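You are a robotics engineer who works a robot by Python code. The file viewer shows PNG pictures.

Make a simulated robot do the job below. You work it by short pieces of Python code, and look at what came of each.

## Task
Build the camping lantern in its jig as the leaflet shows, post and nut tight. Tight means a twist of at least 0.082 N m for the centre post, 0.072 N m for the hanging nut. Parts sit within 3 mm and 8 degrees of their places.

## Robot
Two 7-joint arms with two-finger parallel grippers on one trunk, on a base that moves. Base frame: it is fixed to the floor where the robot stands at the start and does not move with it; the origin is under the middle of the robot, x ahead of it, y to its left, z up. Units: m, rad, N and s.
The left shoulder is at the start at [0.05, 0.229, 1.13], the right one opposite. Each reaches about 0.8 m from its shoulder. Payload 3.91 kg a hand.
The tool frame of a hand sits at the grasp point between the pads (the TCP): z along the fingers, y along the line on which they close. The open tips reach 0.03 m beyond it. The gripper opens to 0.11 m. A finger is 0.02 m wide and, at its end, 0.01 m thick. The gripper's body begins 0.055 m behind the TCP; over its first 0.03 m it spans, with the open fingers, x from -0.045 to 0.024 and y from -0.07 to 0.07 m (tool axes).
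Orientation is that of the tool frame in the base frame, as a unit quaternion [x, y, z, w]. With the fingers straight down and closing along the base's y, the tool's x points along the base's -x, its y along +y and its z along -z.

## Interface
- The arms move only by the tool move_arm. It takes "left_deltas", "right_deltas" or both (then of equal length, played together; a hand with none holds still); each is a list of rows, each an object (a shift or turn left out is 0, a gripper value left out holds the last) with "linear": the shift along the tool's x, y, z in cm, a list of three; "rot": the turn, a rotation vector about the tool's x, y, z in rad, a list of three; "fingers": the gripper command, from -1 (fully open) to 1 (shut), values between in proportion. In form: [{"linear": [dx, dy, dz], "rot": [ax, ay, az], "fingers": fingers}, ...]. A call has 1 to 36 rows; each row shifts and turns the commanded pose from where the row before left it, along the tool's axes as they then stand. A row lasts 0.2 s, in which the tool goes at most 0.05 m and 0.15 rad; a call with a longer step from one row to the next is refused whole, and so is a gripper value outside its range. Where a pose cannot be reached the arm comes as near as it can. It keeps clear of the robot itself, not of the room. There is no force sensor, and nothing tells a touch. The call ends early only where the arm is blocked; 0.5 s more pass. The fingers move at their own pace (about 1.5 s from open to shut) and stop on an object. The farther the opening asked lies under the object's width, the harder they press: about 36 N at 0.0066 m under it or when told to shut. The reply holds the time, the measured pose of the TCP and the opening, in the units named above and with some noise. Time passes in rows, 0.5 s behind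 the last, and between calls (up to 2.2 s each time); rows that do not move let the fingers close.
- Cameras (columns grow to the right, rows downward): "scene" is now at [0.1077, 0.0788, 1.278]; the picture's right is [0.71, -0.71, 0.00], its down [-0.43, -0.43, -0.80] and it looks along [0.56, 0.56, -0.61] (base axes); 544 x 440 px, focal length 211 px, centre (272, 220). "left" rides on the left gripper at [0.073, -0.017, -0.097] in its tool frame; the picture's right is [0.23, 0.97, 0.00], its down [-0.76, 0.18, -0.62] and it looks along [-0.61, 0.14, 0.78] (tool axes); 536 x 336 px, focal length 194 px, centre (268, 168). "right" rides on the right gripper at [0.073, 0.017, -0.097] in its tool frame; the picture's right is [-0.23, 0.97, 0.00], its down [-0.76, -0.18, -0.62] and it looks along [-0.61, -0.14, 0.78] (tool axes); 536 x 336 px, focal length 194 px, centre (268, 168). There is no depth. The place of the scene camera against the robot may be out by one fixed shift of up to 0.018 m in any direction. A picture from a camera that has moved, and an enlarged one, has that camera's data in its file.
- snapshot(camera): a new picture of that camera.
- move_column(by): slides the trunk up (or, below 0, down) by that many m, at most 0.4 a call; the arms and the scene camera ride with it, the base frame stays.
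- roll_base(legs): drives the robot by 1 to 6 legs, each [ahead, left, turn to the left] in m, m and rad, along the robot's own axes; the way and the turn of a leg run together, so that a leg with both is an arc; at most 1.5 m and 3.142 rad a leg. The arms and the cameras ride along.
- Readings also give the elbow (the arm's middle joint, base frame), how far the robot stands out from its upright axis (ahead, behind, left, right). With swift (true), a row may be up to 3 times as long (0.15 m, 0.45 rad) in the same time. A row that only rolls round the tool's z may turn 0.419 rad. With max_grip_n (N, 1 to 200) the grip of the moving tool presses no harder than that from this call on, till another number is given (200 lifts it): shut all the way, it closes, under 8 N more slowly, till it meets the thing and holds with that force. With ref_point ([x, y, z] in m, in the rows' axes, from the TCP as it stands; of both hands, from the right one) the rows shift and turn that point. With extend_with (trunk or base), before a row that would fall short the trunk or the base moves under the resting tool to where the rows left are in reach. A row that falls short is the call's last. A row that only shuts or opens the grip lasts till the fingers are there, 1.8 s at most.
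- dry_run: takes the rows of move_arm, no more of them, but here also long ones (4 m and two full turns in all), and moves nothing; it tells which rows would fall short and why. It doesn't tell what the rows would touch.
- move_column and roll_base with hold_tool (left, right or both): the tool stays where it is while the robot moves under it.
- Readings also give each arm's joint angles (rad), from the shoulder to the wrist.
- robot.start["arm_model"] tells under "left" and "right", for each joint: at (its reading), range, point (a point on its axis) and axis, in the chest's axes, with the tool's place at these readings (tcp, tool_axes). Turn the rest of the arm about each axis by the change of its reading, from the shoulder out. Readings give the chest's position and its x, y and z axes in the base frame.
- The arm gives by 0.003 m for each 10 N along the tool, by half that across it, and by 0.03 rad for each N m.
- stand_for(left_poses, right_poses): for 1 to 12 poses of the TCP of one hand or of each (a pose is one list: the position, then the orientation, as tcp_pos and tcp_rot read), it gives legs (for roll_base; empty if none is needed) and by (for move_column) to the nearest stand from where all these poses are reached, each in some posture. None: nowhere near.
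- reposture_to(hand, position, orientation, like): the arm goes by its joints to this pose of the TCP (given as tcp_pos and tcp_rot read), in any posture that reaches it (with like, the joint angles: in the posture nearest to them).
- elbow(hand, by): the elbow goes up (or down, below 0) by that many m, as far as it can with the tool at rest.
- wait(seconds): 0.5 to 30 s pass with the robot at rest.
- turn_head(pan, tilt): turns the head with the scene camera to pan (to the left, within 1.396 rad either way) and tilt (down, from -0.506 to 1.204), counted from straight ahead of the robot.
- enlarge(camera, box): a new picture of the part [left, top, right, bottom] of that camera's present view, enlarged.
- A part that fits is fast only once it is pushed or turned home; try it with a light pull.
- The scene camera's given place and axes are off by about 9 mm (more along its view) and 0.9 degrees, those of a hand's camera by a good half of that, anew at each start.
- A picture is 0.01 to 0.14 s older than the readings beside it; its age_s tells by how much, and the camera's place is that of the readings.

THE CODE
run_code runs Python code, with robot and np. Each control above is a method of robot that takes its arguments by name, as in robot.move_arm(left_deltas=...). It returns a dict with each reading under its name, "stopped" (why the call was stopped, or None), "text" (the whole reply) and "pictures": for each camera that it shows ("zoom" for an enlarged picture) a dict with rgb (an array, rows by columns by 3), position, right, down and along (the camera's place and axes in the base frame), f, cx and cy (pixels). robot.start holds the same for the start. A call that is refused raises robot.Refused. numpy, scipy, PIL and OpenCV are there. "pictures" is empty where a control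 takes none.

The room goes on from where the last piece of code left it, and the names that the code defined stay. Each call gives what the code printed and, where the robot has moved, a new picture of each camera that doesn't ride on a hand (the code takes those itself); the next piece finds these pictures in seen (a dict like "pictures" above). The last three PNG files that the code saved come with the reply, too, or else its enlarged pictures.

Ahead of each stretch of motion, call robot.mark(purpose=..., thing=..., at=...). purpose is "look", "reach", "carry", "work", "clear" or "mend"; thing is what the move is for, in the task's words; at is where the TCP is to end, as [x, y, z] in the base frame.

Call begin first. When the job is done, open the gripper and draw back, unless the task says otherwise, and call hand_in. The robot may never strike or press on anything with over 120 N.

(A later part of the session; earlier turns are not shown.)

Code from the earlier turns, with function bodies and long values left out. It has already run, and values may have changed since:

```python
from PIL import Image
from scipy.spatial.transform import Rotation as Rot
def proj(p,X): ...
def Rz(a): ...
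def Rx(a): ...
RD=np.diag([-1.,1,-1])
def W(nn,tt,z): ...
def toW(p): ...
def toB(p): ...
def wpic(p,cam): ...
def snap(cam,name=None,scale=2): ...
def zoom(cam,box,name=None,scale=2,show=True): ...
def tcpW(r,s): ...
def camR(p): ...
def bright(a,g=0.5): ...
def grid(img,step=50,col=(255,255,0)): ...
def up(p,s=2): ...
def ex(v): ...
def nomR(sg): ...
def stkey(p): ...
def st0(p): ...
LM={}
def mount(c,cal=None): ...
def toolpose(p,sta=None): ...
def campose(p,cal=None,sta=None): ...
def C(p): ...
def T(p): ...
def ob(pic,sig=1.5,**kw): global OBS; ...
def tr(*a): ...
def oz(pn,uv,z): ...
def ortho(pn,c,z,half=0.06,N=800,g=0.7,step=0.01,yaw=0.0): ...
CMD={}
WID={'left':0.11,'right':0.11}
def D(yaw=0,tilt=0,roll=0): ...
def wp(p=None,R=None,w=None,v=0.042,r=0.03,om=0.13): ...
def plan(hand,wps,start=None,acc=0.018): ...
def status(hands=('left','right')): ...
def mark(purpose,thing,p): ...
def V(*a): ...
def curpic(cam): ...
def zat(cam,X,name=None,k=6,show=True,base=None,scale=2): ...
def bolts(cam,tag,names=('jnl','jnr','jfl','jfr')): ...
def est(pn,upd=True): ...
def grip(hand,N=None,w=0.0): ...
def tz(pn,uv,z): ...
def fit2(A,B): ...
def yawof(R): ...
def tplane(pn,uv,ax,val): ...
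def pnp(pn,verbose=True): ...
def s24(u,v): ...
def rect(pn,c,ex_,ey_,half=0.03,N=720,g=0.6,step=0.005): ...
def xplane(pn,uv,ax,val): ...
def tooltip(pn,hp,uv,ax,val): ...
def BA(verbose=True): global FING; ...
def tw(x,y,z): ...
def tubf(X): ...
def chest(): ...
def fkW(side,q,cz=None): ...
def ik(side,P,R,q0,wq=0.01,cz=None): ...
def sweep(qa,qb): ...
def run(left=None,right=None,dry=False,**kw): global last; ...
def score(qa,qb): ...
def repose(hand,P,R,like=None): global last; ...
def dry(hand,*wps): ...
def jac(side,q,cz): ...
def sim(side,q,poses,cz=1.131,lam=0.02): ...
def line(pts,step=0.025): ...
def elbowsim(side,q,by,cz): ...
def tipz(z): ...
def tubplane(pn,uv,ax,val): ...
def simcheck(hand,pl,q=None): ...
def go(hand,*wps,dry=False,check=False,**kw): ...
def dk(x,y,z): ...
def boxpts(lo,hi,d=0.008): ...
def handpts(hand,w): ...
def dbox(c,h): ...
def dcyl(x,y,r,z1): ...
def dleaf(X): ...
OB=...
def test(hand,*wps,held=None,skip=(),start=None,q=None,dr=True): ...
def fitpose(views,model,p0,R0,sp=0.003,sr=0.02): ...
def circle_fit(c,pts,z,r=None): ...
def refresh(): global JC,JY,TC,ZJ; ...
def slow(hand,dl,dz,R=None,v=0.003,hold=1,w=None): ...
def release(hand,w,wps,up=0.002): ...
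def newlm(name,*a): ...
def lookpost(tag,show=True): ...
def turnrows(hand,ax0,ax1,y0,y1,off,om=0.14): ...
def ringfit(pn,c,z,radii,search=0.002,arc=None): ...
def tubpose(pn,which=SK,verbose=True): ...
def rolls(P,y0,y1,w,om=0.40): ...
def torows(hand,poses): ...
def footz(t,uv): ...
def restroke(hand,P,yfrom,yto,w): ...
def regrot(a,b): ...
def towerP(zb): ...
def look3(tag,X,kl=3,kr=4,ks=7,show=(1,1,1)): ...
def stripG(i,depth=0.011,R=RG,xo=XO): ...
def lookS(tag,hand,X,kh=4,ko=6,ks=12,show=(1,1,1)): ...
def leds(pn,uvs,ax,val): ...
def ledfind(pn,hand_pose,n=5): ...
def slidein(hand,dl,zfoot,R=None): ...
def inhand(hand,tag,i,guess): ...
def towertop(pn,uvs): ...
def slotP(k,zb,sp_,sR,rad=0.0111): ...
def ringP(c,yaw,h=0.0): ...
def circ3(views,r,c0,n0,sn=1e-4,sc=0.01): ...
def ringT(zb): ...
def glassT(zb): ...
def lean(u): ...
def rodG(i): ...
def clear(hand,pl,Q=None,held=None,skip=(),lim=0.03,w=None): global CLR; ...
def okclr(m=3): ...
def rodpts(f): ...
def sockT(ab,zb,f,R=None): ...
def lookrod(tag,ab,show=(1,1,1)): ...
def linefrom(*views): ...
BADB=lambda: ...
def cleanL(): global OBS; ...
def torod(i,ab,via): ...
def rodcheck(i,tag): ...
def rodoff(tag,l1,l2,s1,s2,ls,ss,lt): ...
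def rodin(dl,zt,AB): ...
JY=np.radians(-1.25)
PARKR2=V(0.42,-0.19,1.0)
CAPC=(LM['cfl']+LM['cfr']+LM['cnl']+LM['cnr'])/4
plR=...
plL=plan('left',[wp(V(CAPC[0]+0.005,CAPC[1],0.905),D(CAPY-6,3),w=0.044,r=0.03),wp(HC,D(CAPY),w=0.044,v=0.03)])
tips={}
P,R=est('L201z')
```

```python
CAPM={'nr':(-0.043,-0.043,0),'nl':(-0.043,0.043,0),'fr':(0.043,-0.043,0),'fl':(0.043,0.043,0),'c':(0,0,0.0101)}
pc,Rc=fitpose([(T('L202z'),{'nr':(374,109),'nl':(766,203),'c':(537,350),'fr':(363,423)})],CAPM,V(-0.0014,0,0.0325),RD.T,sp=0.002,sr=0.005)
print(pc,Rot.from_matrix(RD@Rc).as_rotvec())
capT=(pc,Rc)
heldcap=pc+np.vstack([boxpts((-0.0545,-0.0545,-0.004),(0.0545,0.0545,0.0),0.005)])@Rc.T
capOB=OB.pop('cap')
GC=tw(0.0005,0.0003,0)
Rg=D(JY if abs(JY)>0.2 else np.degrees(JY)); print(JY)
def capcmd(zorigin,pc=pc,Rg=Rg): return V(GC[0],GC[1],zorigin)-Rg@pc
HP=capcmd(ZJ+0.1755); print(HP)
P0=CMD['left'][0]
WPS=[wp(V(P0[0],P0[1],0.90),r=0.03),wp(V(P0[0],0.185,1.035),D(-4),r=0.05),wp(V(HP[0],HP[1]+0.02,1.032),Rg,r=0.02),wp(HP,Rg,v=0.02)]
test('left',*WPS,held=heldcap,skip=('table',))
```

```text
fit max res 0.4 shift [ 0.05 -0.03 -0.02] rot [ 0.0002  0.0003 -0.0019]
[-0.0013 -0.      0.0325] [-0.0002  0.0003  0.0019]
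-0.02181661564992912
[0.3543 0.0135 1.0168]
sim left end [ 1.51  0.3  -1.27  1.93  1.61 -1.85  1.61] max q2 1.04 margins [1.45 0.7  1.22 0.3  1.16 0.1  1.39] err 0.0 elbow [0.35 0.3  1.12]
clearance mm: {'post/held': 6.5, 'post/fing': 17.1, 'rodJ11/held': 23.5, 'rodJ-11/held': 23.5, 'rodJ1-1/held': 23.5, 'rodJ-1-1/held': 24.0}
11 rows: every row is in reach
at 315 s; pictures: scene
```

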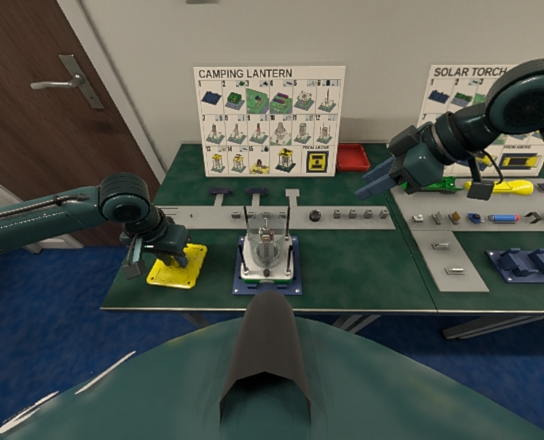

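```python
WPS=[wp(V(P0[0],P0[1],0.90),r=0.03),wp(V(P0[0],0.185,1.033),D(-4),r=0.05),wp(V(HP[0],HP[1]+0.025,1.029),Rg,r=0.02,v=0.035),wp(HP,Rg,v=0.012)]
test('left',*WPS,held=heldcap,skip=('table',),dr=False)
if okclr(5):
    mark('carry','yellow cap',capcmd(ZJ+0.143))
    go('left',*WPS)
    P,R=lookS('203','left',tw(0,0,0.165),kh=1.5,ko=3.5,ks=5)
```

```text
sim left end [ 1.51  0.3  -1.27  1.93  1.61 -1.86  1.61] max q2 1.04 margins [1.45 0.7  1.22 0.3  1.16 0.1  1.39] err 0.0 elbow [0.35 0.3  1.12]
clearance mm: {'post/held': 6.5, 'post/fing': 16.6, 'rodJ11/held': 23.5, 'rodJ-11/held': 23.5, 'rodJ1-1/held': 23.5, 'rodJ-1-1/held': 24.0}
left t 318.3 P [0.3528 0.0127 1.0151] err mm [-1.6 -0.8 -1.7] rot err [ 0.0043  0.0011 -0.002 ] w 0.0275 q [1.658, 0.326, -1.435, 1.934, 1.709, -1.696, 1.597] elbow [0.346 0.312 1.165] chest z 1.1366
left bolts {'jnl': [-0.06, -1.1, 5258], 'jnr': [0.0, -0.93, 5031]}
left actual [0.3523 0.0131 1.0146] actual-cmd mm [-1.99 -0.3  -2.22] rot [ 0.0046  0.0022 -0.0009]
right bolts {'jfr': [0.52, 0.89, 5180]}
scene bolts {'jnl': [-0.05, -0.13, 5508], 'jnr': [-0.11, -0.07, 5451]}
at 318 s; pictures: scene, L203z.png, R203z.png, S203z.png
```

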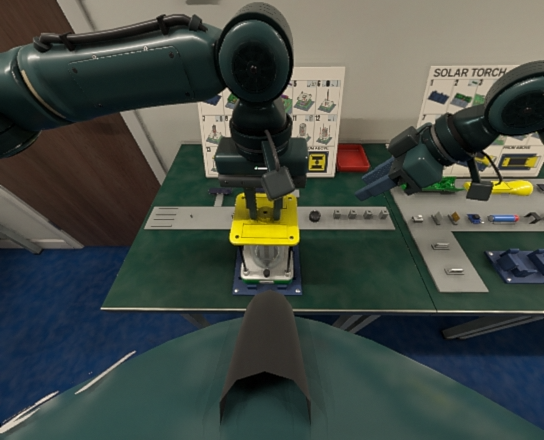

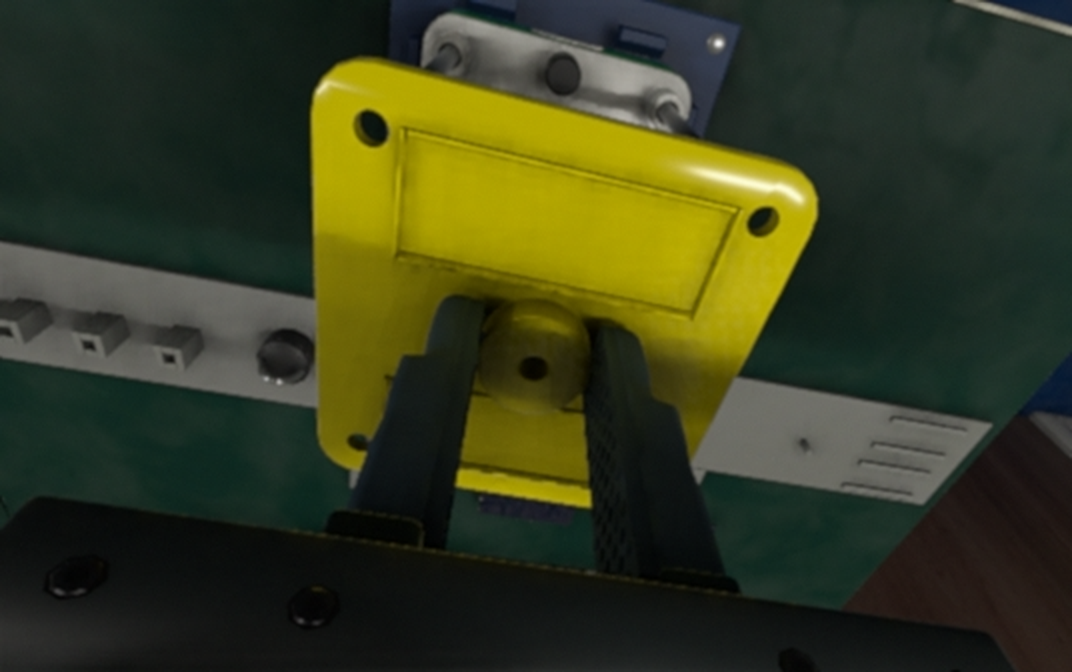

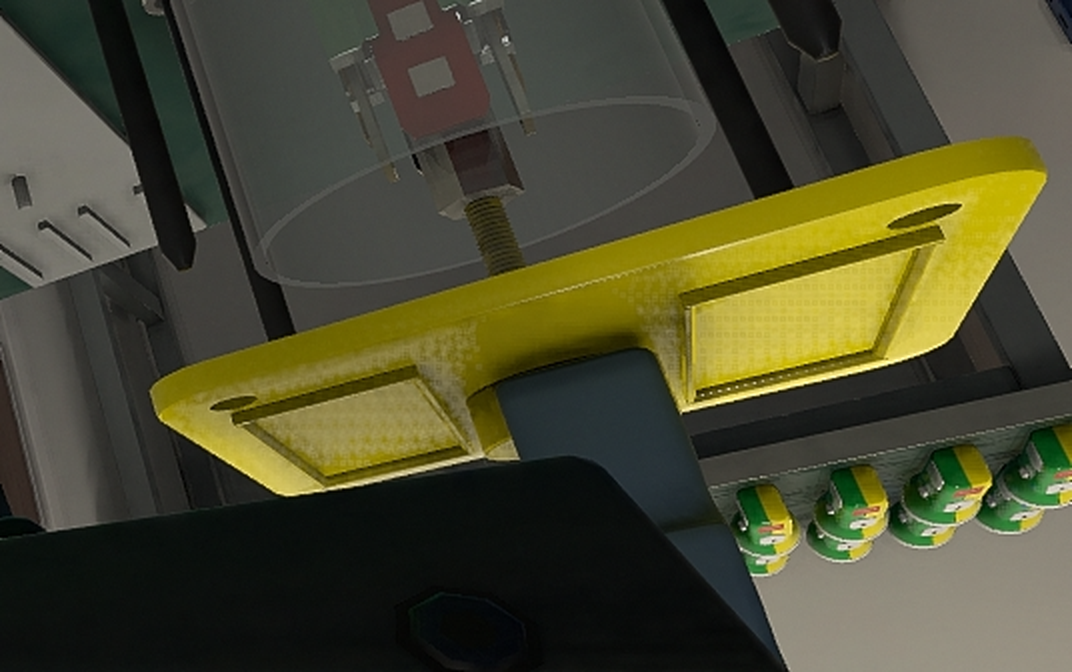

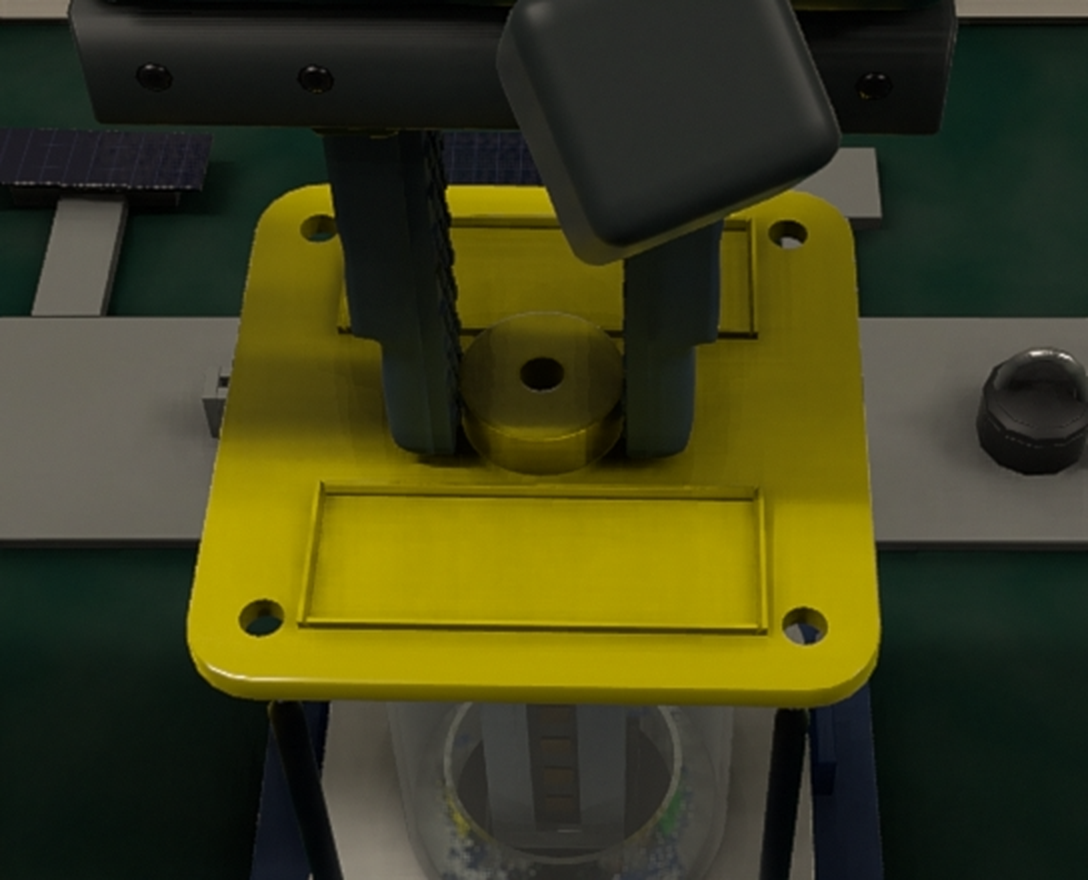

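```python
pa,Ra=fitpose([(C('S203z'),{'nl':(261,618),'nr':(804,625),'fr':(788,234),'fl':(318.5,228),'c':(542,373)}),(C('R203z'),{'nr':(924,215.5),'fr':(233,404)})],CAPM,P+R@pc,R@Rc,sp=0.003,sr=0.02)
print('S+R',tubf(pa),Rot.from_matrix(Rz(JY).T@Ra).as_rotvec())
pb,Rb=fitpose([(C('L203z'),{'nr':(371,127.5),'nl':(762.5,221.5),'c':(533,368),'fr':(360,441)})],CAPM,P+R@pc,R@Rc,sp=0.003,sr=0.005)
print('L',tubf(pb),Rot.from_matrix(Rz(JY).T@Rb).as_rotvec())
print('goal',tubf(GC))
```

```text
fit max res 0.8 shift [0.73 0.06 0.35] rot [ 0.0008 -0.0004  0.0008]
S+R [ -0.83   0.17 173.63] [0.0051 0.0022 0.0018]
fit max res 0.4 shift [ 0.13 -0.02 -0.14] rot [0.0004 0.0004 0.0006]
L [ -1.42   0.08 173.14] [0.0047 0.003  0.0016]
goal [0.5 0.3 0. ]
at 318 s; pictures: none, as the robot has not moved
```

```python
Rg2=ex(V(-0.003,-0.0015,-0.002))@Rg
slow('left',(1.15,0.25),-3.8,R=Rg2)
P,R=lookS('204','left',tw(0,0,0.165),kh=1.5,ko=3.5,ks=5,show=(0,1,1))
```

```text
left t 319.2 P [0.3532 0.014  1.0114] err mm [-2.3  0.3 -1.6] rot err [ 0.0026 -0.0005  0.    ] w 0.0275 q [1.651, 0.333, -1.44, 1.941, 1.695, -1.688, 1.595] elbow [0.348 0.311 1.162] chest z 1.1366
left bolts {'jnl': [0.07, -0.45, 5309], 'jnr': [-0.03, -0.46, 5037]}
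left actual [0.3534 0.0141 1.0114] actual-cmd mm [-2.12  0.42 -1.66] rot [ 0.0005 -0.0027 -0.0005]
right bolts {'jfr': [0.55, 0.82, 5214]}
scene bolts {'jnl': [-0.12, -0.14, 5501], 'jnr': [-0.18, -0.06, 5445]}
at 319 s; pictures: scene, R204z.png, S204z.png
```

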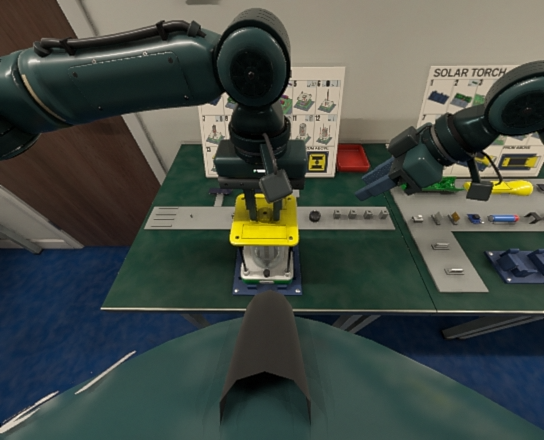

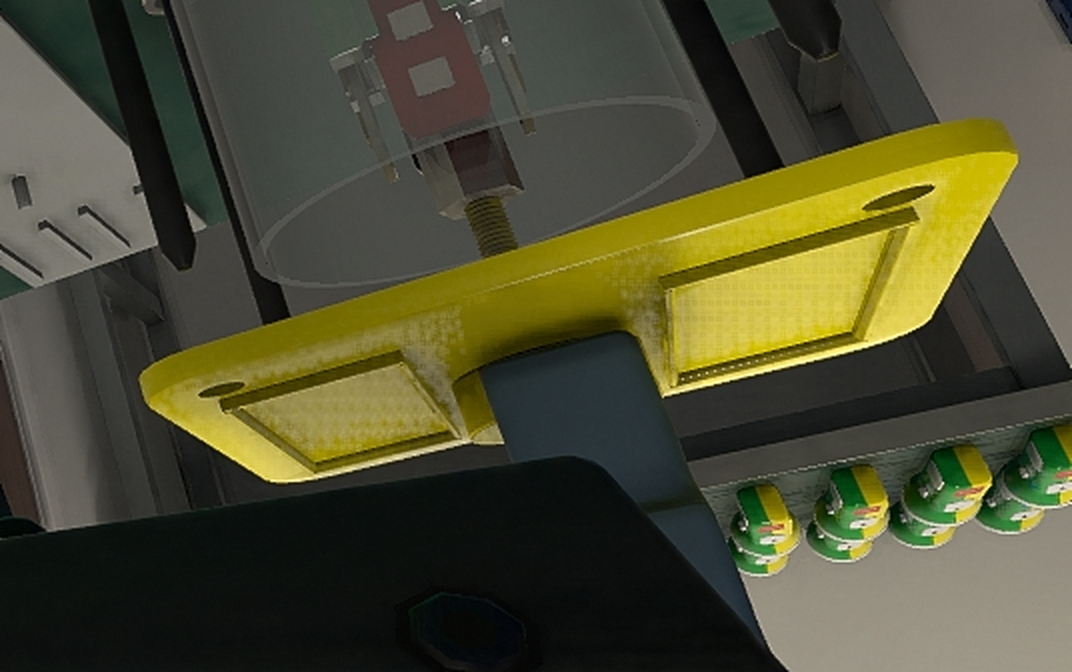

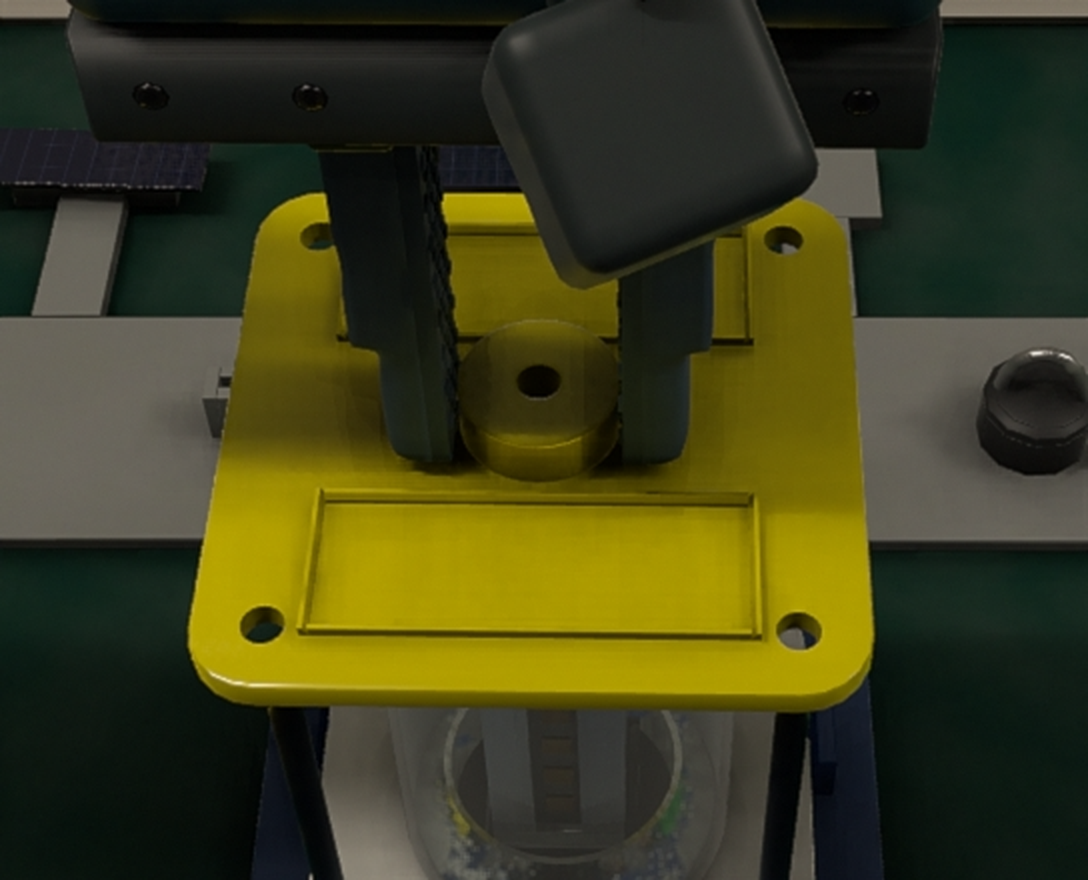

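```python
pa,Ra=fitpose([(C('S204z'),{'nl':(262,624),'nr':(798.5,631),'fr':(783.5,240),'fl':(319,236),'c':(538.5,381.5)}),(C('R204z'),{'nr':(899,198),'fr':(222,390)})],CAPM,P+R@pc,R@Rc,sp=0.003,sr=0.02)
print('S+R',tubf(pa),Rot.from_matrix(Rz(JY).T@Ra).as_rotvec())
```

```text
fit max res 1.1 shift [ 0.78 -0.07  0.14] rot [0.0011 0.0008 0.0009]
S+R [  0.43   0.81 170.18] [-0.0016 -0.0031  0.0003]
at 319 s; pictures: none, as the robot has not moved
```

```python
slow('left',(0.0,-0.35),-17.0,v=0.004,hold=0)
P,R=lookS('205','left',tw(0,0,0.15),kh=1.5,ko=3.5,ks=5,show=(0,1,1))
```

```text
left t 320.5 P [0.3548 0.0131 0.9942] err mm [-0.7 -0.3 -1.8] rot err [ 0.0026 -0.0005  0.    ] w 0.0275 q [1.621, 0.333, -1.466, 1.946, 1.656, -1.665, 1.595] elbow [0.347 0.31  1.155] chest z 1.1366
left bolts {'jnl': [0.49, -0.77, 5283], 'jnr': [0.39, -0.79, 5030]}
left actual [0.3541 0.0134 0.9944] actual-cmd mm [-1.41  0.   -1.64] rot [ 0.001  -0.0021 -0.0003]
right bolts {'jfr': [0.48, 0.8, 5184]}
scene bolts {'jnl': [-0.16, -0.21, 5510], 'jnr': [-0.22, -0.07, 5437]}
at 321 s; pictures: scene, R205z.png, S205z.png
```

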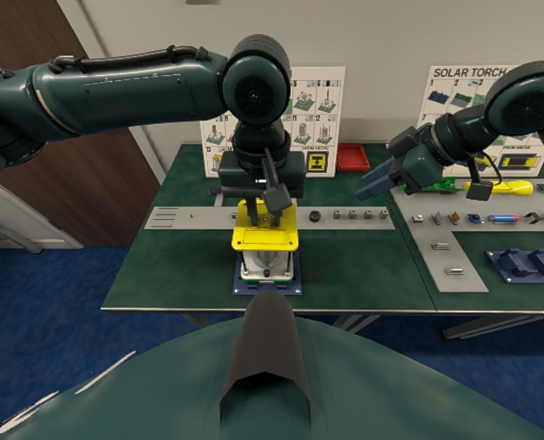

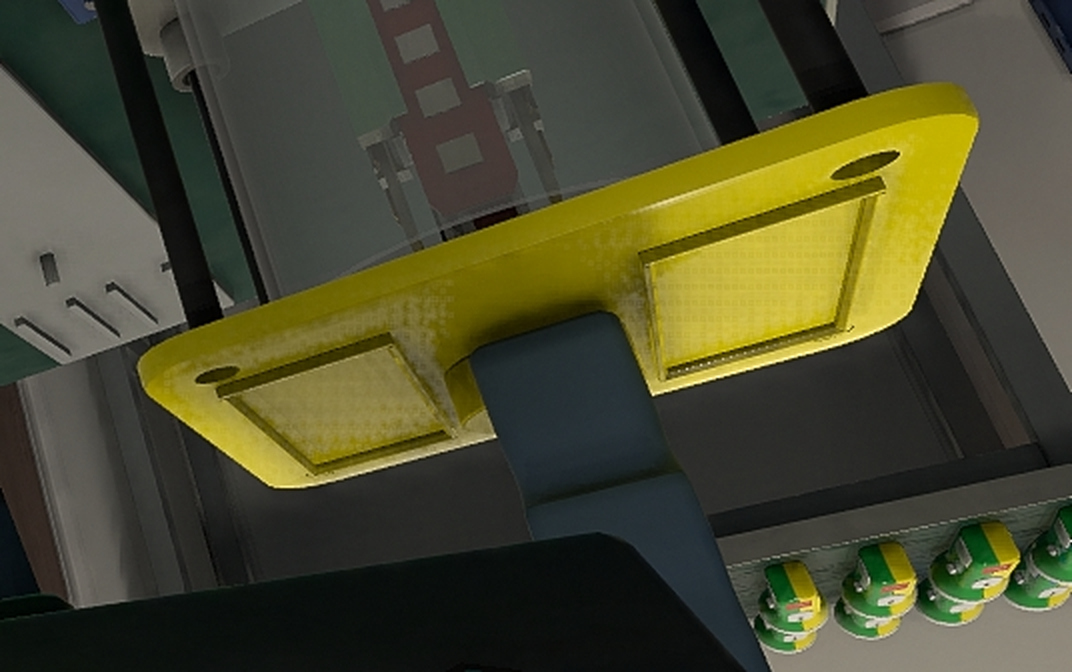

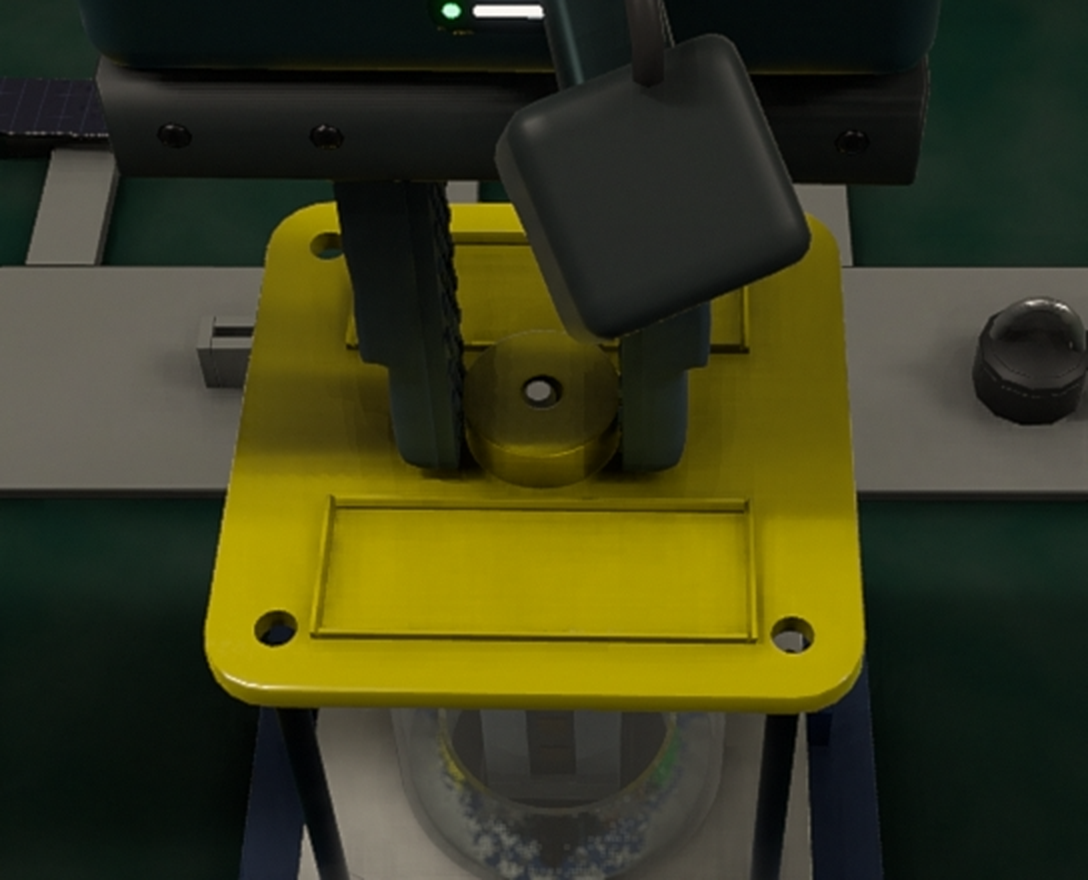

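```python
pa,Ra=fitpose([(C('S205z'),{'nl':(275,628.5),'nr':(792.5,635),'fl':(328,245),'c':(543,391)}),(C('R205z'),{'nr':(866,164.5),'fr':(217,375)})],CAPM,P+R@pc,R@Rc,sp=0.003,sr=0.02)
t=tubf(pa);print('S+R',t,Rot.from_matrix(Rz(JY).T@Ra).as_rotvec())
d=(GC-pa)[:2]*1000;print(d)
if np.abs(d).max()<1.2:
    slow('left',d*0.8,-(t[2]-143.0)-2.2,v=0.003,hold=1)
    P,R=lookS('206','left',tw(0,0,0.145),kh=1.5,ko=3.5,ks=5,show=(1,1,1))
```

```text
fit max res 0.7 shift [ 0.68 -0.13  0.14] rot [0.0028 0.0003 0.0015]
S+R [  1.05   0.01 153.2 ] [ 0.0006 -0.0029  0.0011]
[-0.5429  0.2994]
left t 321.8 P [0.3542 0.0135 0.9848] err mm [-0.8 -0.1  1.2] rot err [ 0.0021 -0.0024  0.    ] w 0.0275 q [1.604, 0.333, -1.48, 1.951, 1.632, -1.651, 1.597] elbow [0.348 0.313 1.151] chest z 1.1367
left bolts {'jnl': [0.07, -0.23, 5272], 'jnr': [0.21, -0.21, 5049]}
left actual [0.354  0.0131 0.9845] actual-cmd mm [-1.08 -0.54  0.87] rot [ 0.0012 -0.0038  0.0012]
right bolts {'jfr': [0.48, 0.9, 5174]}
scene bolts {'jnl': [-0.15, -0.14, 5509], 'jnr': [-0.17, -0.06, 5433]}
at 322 s; pictures: scene, L206z.png, R206z.png, S206z.png
```

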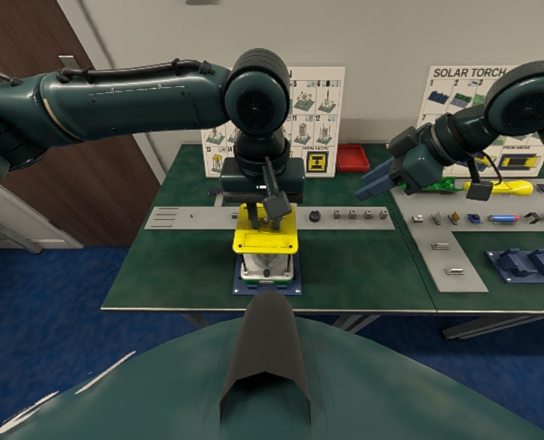

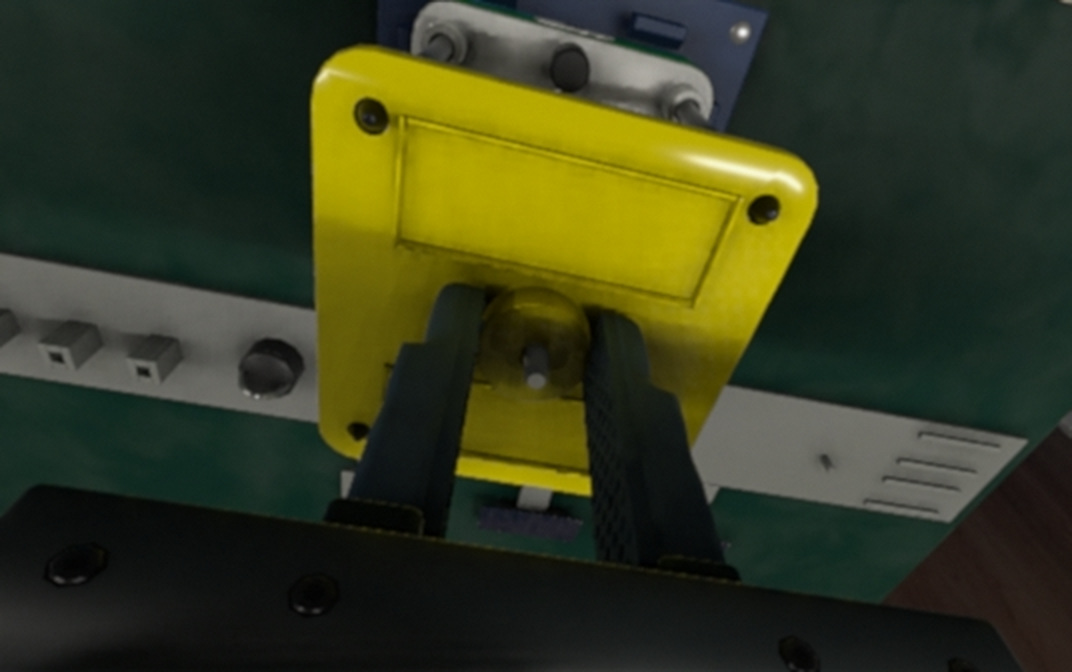

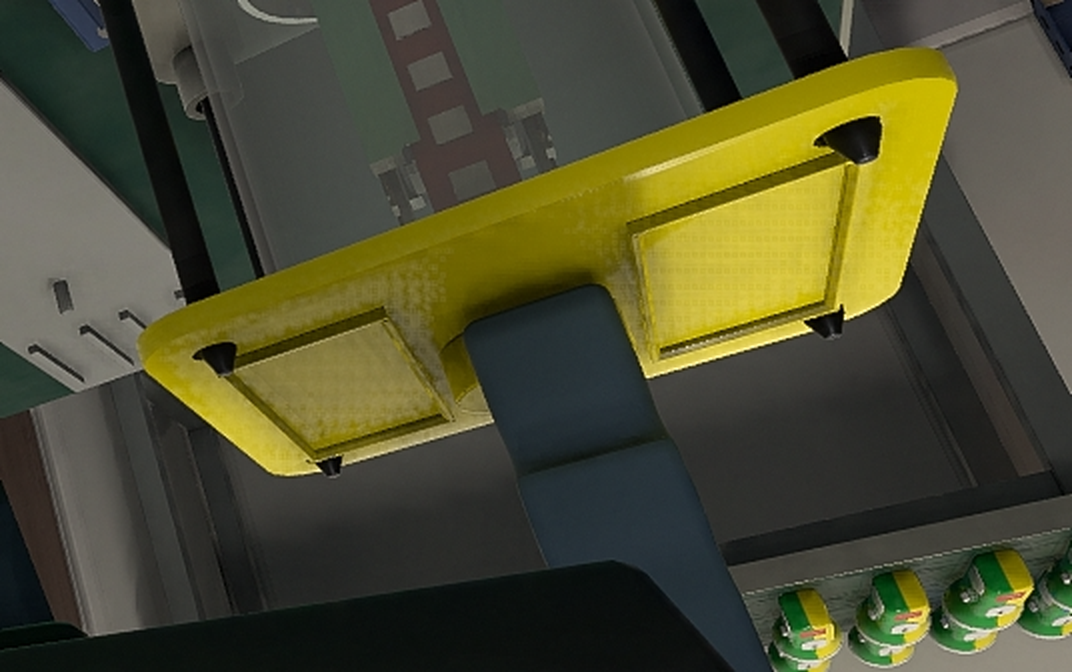

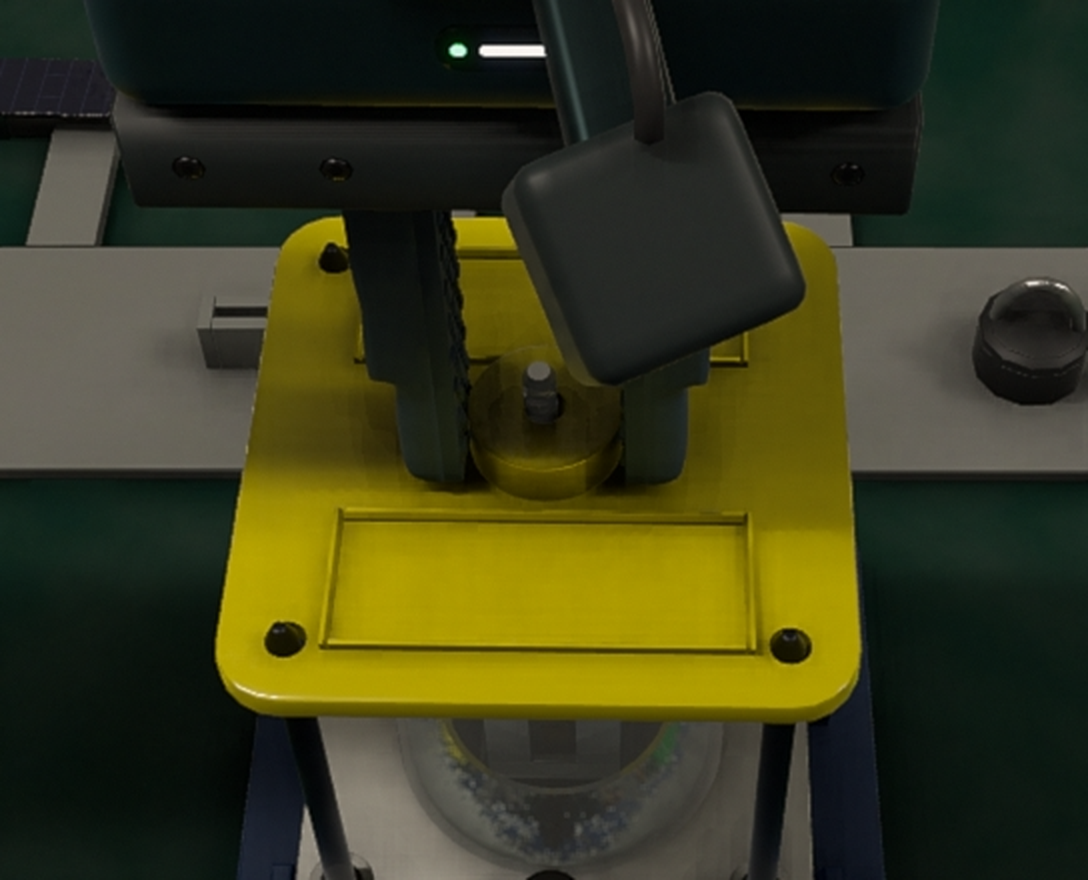

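```python
pa,Ra=fitpose([(C('S206z'),{'nl':(285,639),'nr':(790.5,646),'c':(544.5,407)}),(C('L206z'),{'nr':(371.5,116),'nl':(763.5,210)})],CAPM,P+R@pc,R@Rc,sp=0.003,sr=0.005)
print(tubf(pa),Rot.from_matrix(Rz(JY).T@Ra).as_rotvec())
zat('right',tw(-0.022,-0.036,0.144),'R207f',k=12)
zat('scene',tw(-0.031,0.0,0.144),'S207f',k=10)
zat('right',V(0.592,0.052,0.813),'R207p',k=6)
```

```text
fit max res 0.9 shift [ 0.22 -0.03  0.59] rot [ 0.0001  0.0009 -0.0003]
[  0.54  -0.19 143.77] [-0.0019 -0.0041  0.0008]
at 322 s; pictures: R207f.png, S207f.png, R207p.png
```

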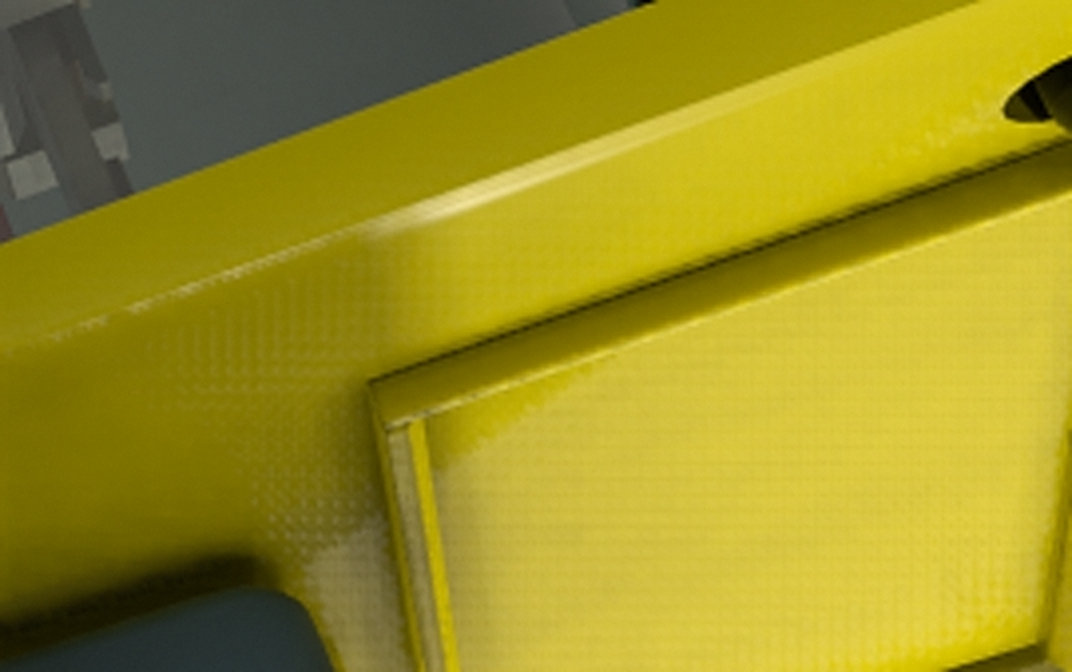

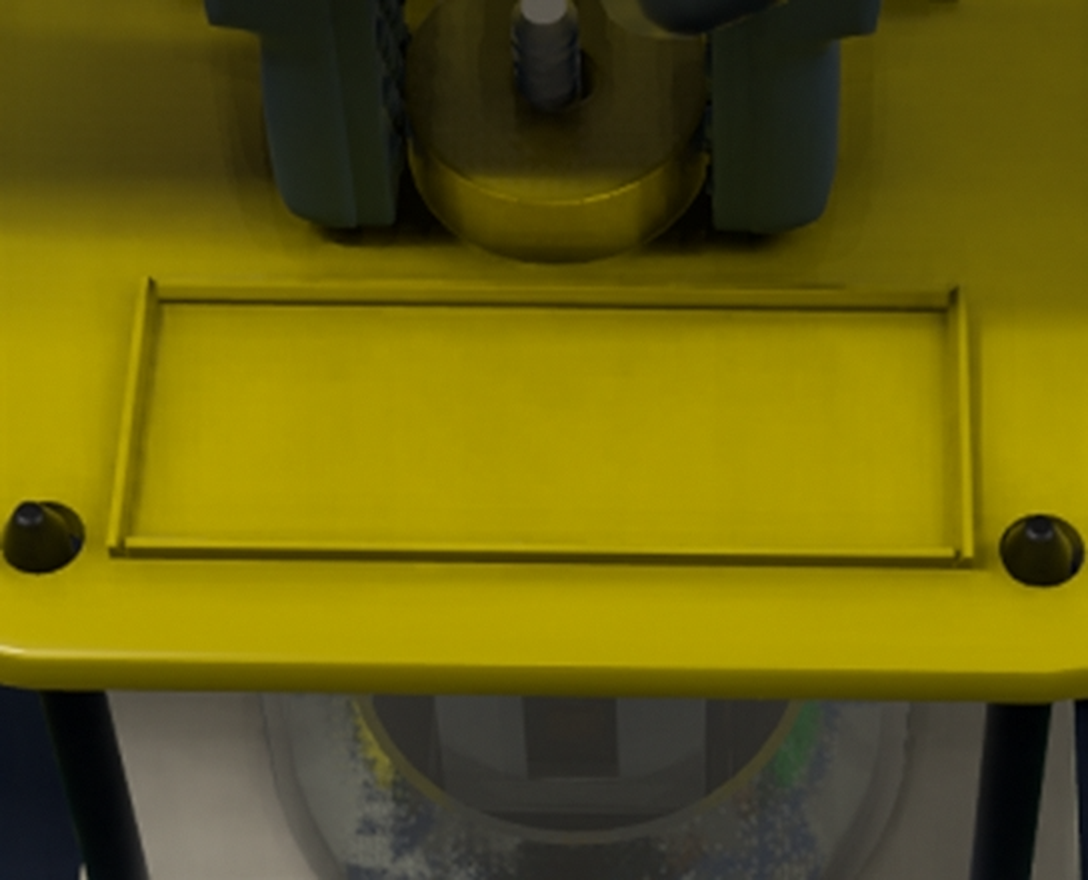

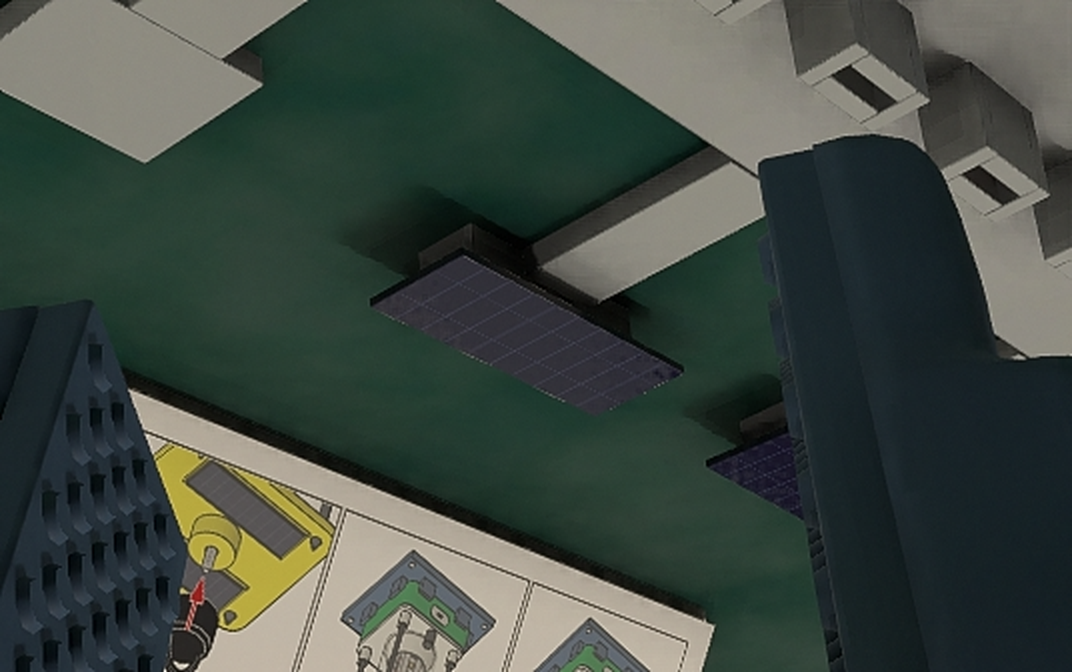

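```python
zc=pa[2]
def capf(X): return (Rz(JY).T@(X-pa)*1000).round(2)
for uv in [(160,303),(946,311),(108,556),(973,567)]: print('floor',capf(oz('S207f',uv,zc)))
for h in (0.0015,0.002):
  print(h,[capf(oz('S207f',uv,zc+h)).tolist() for uv in [(149,278),(958,286),(110,546),(972,558),(128,538),(953,549)]])
X=oz('R207f',(370,384),zc);print(capf(X))
for h in (0.001,0.0015,0.002,0.0025): print(h,proj(C('R207f'),X+V(0,0,h))*2)
# panel
for uv in [(463,254),(371,304),(683,373),(596,414)]: print(oz('R207p',uv,0.8134).round(4))
X=oz('R207p',(371,304),0.8134)
for h in (0.001,0.0015,0.002,0.0025): print(h,proj(C('R207p'),X-V(0,0,h))*2)
z=zat('right',V(0.592,0.02,0.812),'R207q',k=16,show=False); Image.fromarray(bright(z['rgb'],0.5)).resize((1072,672),Image.BICUBIC).save('a.png')
Image.fromarray(ortho('S207f',tw(-0.031,0,0),zc,half=0.04,N=1000,g=0.9,step=0.005,yaw=JY)).save('b.png')
```

```text
floor [-18.42  34.96   0.  ]
floor [-18.12 -35.25   0.  ]
floor [-44.65  36.81   0.  ]
floor [-44.46 -37.09   0.  ]
0.0015 [[-16.76, 35.96, 1.5], [-16.44, -36.28, 1.5], [-44.56, 36.48, 1.5], [-44.48, -36.94, 1.5], [-43.75, 35.02, 1.5], [-43.62, -35.34, 1.5]]
0.002 [[-17.11, 35.87, 2.0], [-16.79, -36.25, 2.0], [-44.86, 36.38, 2.0], [-44.78, -36.91, 2.0], [-44.05, 34.93, 2.0], [-43.92, -35.31, 2.0]]
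[-16.53 -37.41   0.  ]
0.001 [378.2848 403.2669]
0.0015 [382.4376 412.9243]
0.002 [386.5973 422.5979]
0.0025 [390.7639 432.2876]
[0.5802 0.0173 0.8134]
[0.6033 0.0165 0.8134]
[0.5812 0.0869 0.8134]
[0.604  0.0862 0.8134]
0.001 [370.5544 299.4522]
0.0015 [370.3319 297.1809]
0.002 [370.1096 294.9115]
0.0025 [369.8874 292.6438]
at 322 s; pictures: a.png, b.png
```

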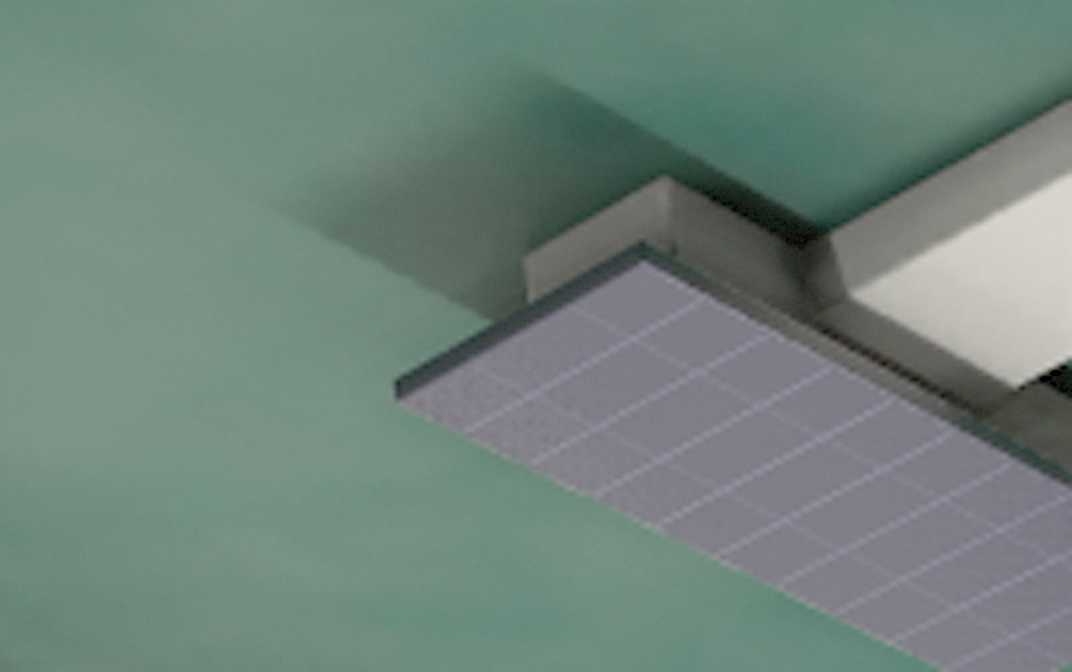

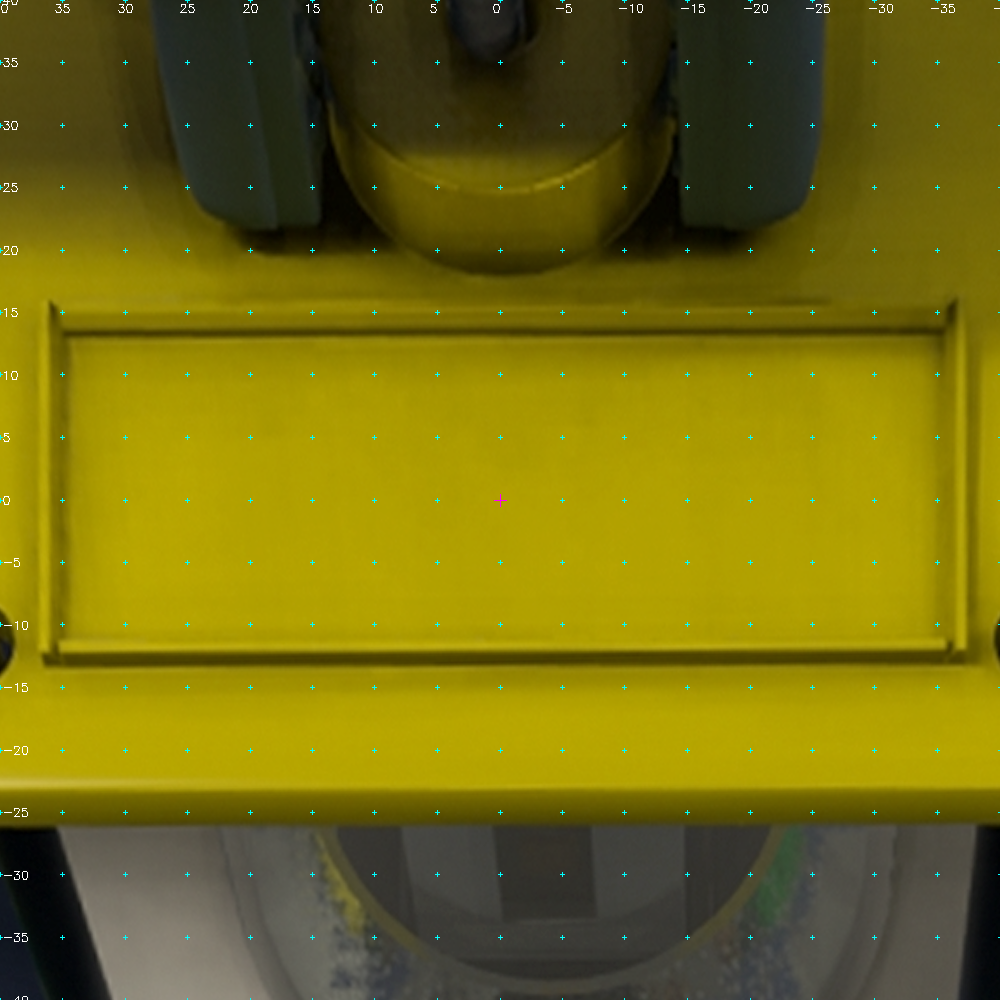

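```python
Q4=np.array([oz('S113p',uv,0.8134) for uv in [(120,455),(441,464),(146,377),(457,388)]]);print(Q4.round(4))
P2=Q4.mean(0); d=(Q4[0]+Q4[2]-Q4[1]-Q4[3]); Y2=np.degrees(np.arctan2(-d[0],d[1]));print(P2,Y2,np.linalg.norm(d)/2)
Q1=np.array([LM[k] for k in('p1nl','p1nr','p1fl','p1fr')]);P1=Q1.mean(0); d=(Q1[0]+Q1[2]-Q1[1]-Q1[3]); Y1=np.degrees(np.arctan2(-d[0],d[1]));print(P1,Y1)
CP=pa.copy()
def dcap(X):
    Y=(X-CP)@Rz(JY); 
    return np.minimum(dbox((0,0,-0.002),(0.0545,0.0545,0.002))(Y),np.where(Y[:,2]>-0.004,dcyl(0,0,0.014,0.0101)(Y),1))
OB['capJ']=dcap
w0=dict(WID); P0=CMD['left'][0]
H2=V(P2[0]-0.002,P2[1],0.8111+0.0303+0.016)
plL=release('left',0.040,[wp(P0+V(0.002,0,0.045),v=0.03,r=0.02),wp(V(0.47,0.09,1.0),w=0.07,r=0.06),wp(V(H2[0]-0.004,H2[1]-0.002,0.90),D(Y2),w=0.086,r=0.03),wp(H2,D(Y2),v=0.025)],up=0.0025)
qe,e,Q=simcheck('left',plL); clear('left',plL,Q); WID.update(w0)
run(left=plL,dry=True)
```

```text
[[0.5834 0.1967 0.8134]
 [0.58   0.1263 0.8134]
 [0.6078 0.1955 0.8134]
 [0.6037 0.1256 0.8134]]
[0.5937 0.161  0.8134] -3.057104951199009 0.07022786850380801
[0.5925 0.0519 0.8134] -0.6497335995013728
sim left end [ 1.4   0.37 -1.56  1.01  1.46 -1.44  0.59] max q2 0.49 margins [1.3  0.74 1.01 0.56 1.14 0.29 1.41] err 0.0 elbow [0.34 0.32 1.09]
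clearance mm: {'post/fing': 14.5, 'glassJ/fing': 6.3, 'capJ/fing': 1.5, 'pan2/fing': 14.5, 'pan1/fing': 22.9, 'table/fing': 26.4}
14 rows: every row is in reach
at 322 s; pictures: scene
```

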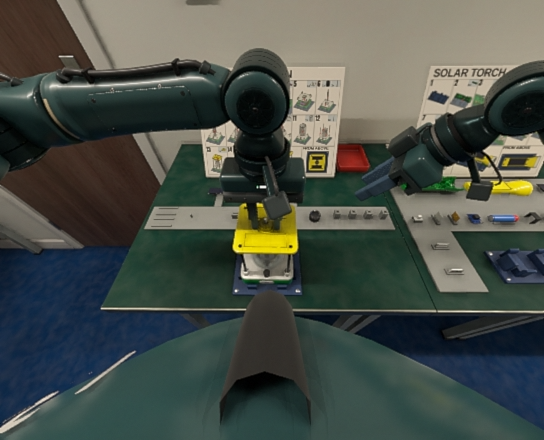

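```python
mark('clear','yellow cap',plL[1][0])
run(left=plL[:1])
mark('reach','solar panel',H2-V(0,0,0.016))
run(left=plL[2:])
P,R=lookS('208','left',V(P2[0],P2[1],0.8134),kh=1.8,ko=8,ks=10)
```

```text
left t 322.5 P [0.3542 0.0135 0.9847] err mm [-0.8 -0.1 -1.4] rot err [ 0.0021 -0.0024  0.    ] w 0.0402 q [1.604, 0.333, -1.48, 1.951, 1.632, -1.651, 1.597] elbow [0.348 0.313 1.145] chest z 1.1365
left t 325.5 P [0.5882 0.1608 0.8542] err mm [-3.5 -0.2 -3.2] rot err [-0.0009 -0.0039  0.0033] w 0.0864 q [1.377, 0.377, -1.513, 1.025, 1.424, -1.463, 0.6] elbow [0.338 0.325 1.078] chest z 1.1356
left bolts {}
left actual [0.5885 0.1597 0.8539] actual-cmd mm [-3.24 -1.29 -3.46] rot [-0.0015 -0.0014  0.0038]
right bolts {'jfr': [0.48, 0.86, 5142]}
scene bolts {'jnl': [-0.1, -0.22, 5408], 'jnr': [-0.17, -0.15, 5433]}
at 325 s; pictures: scene, L208z.png, R208z.png, S208z.png
```

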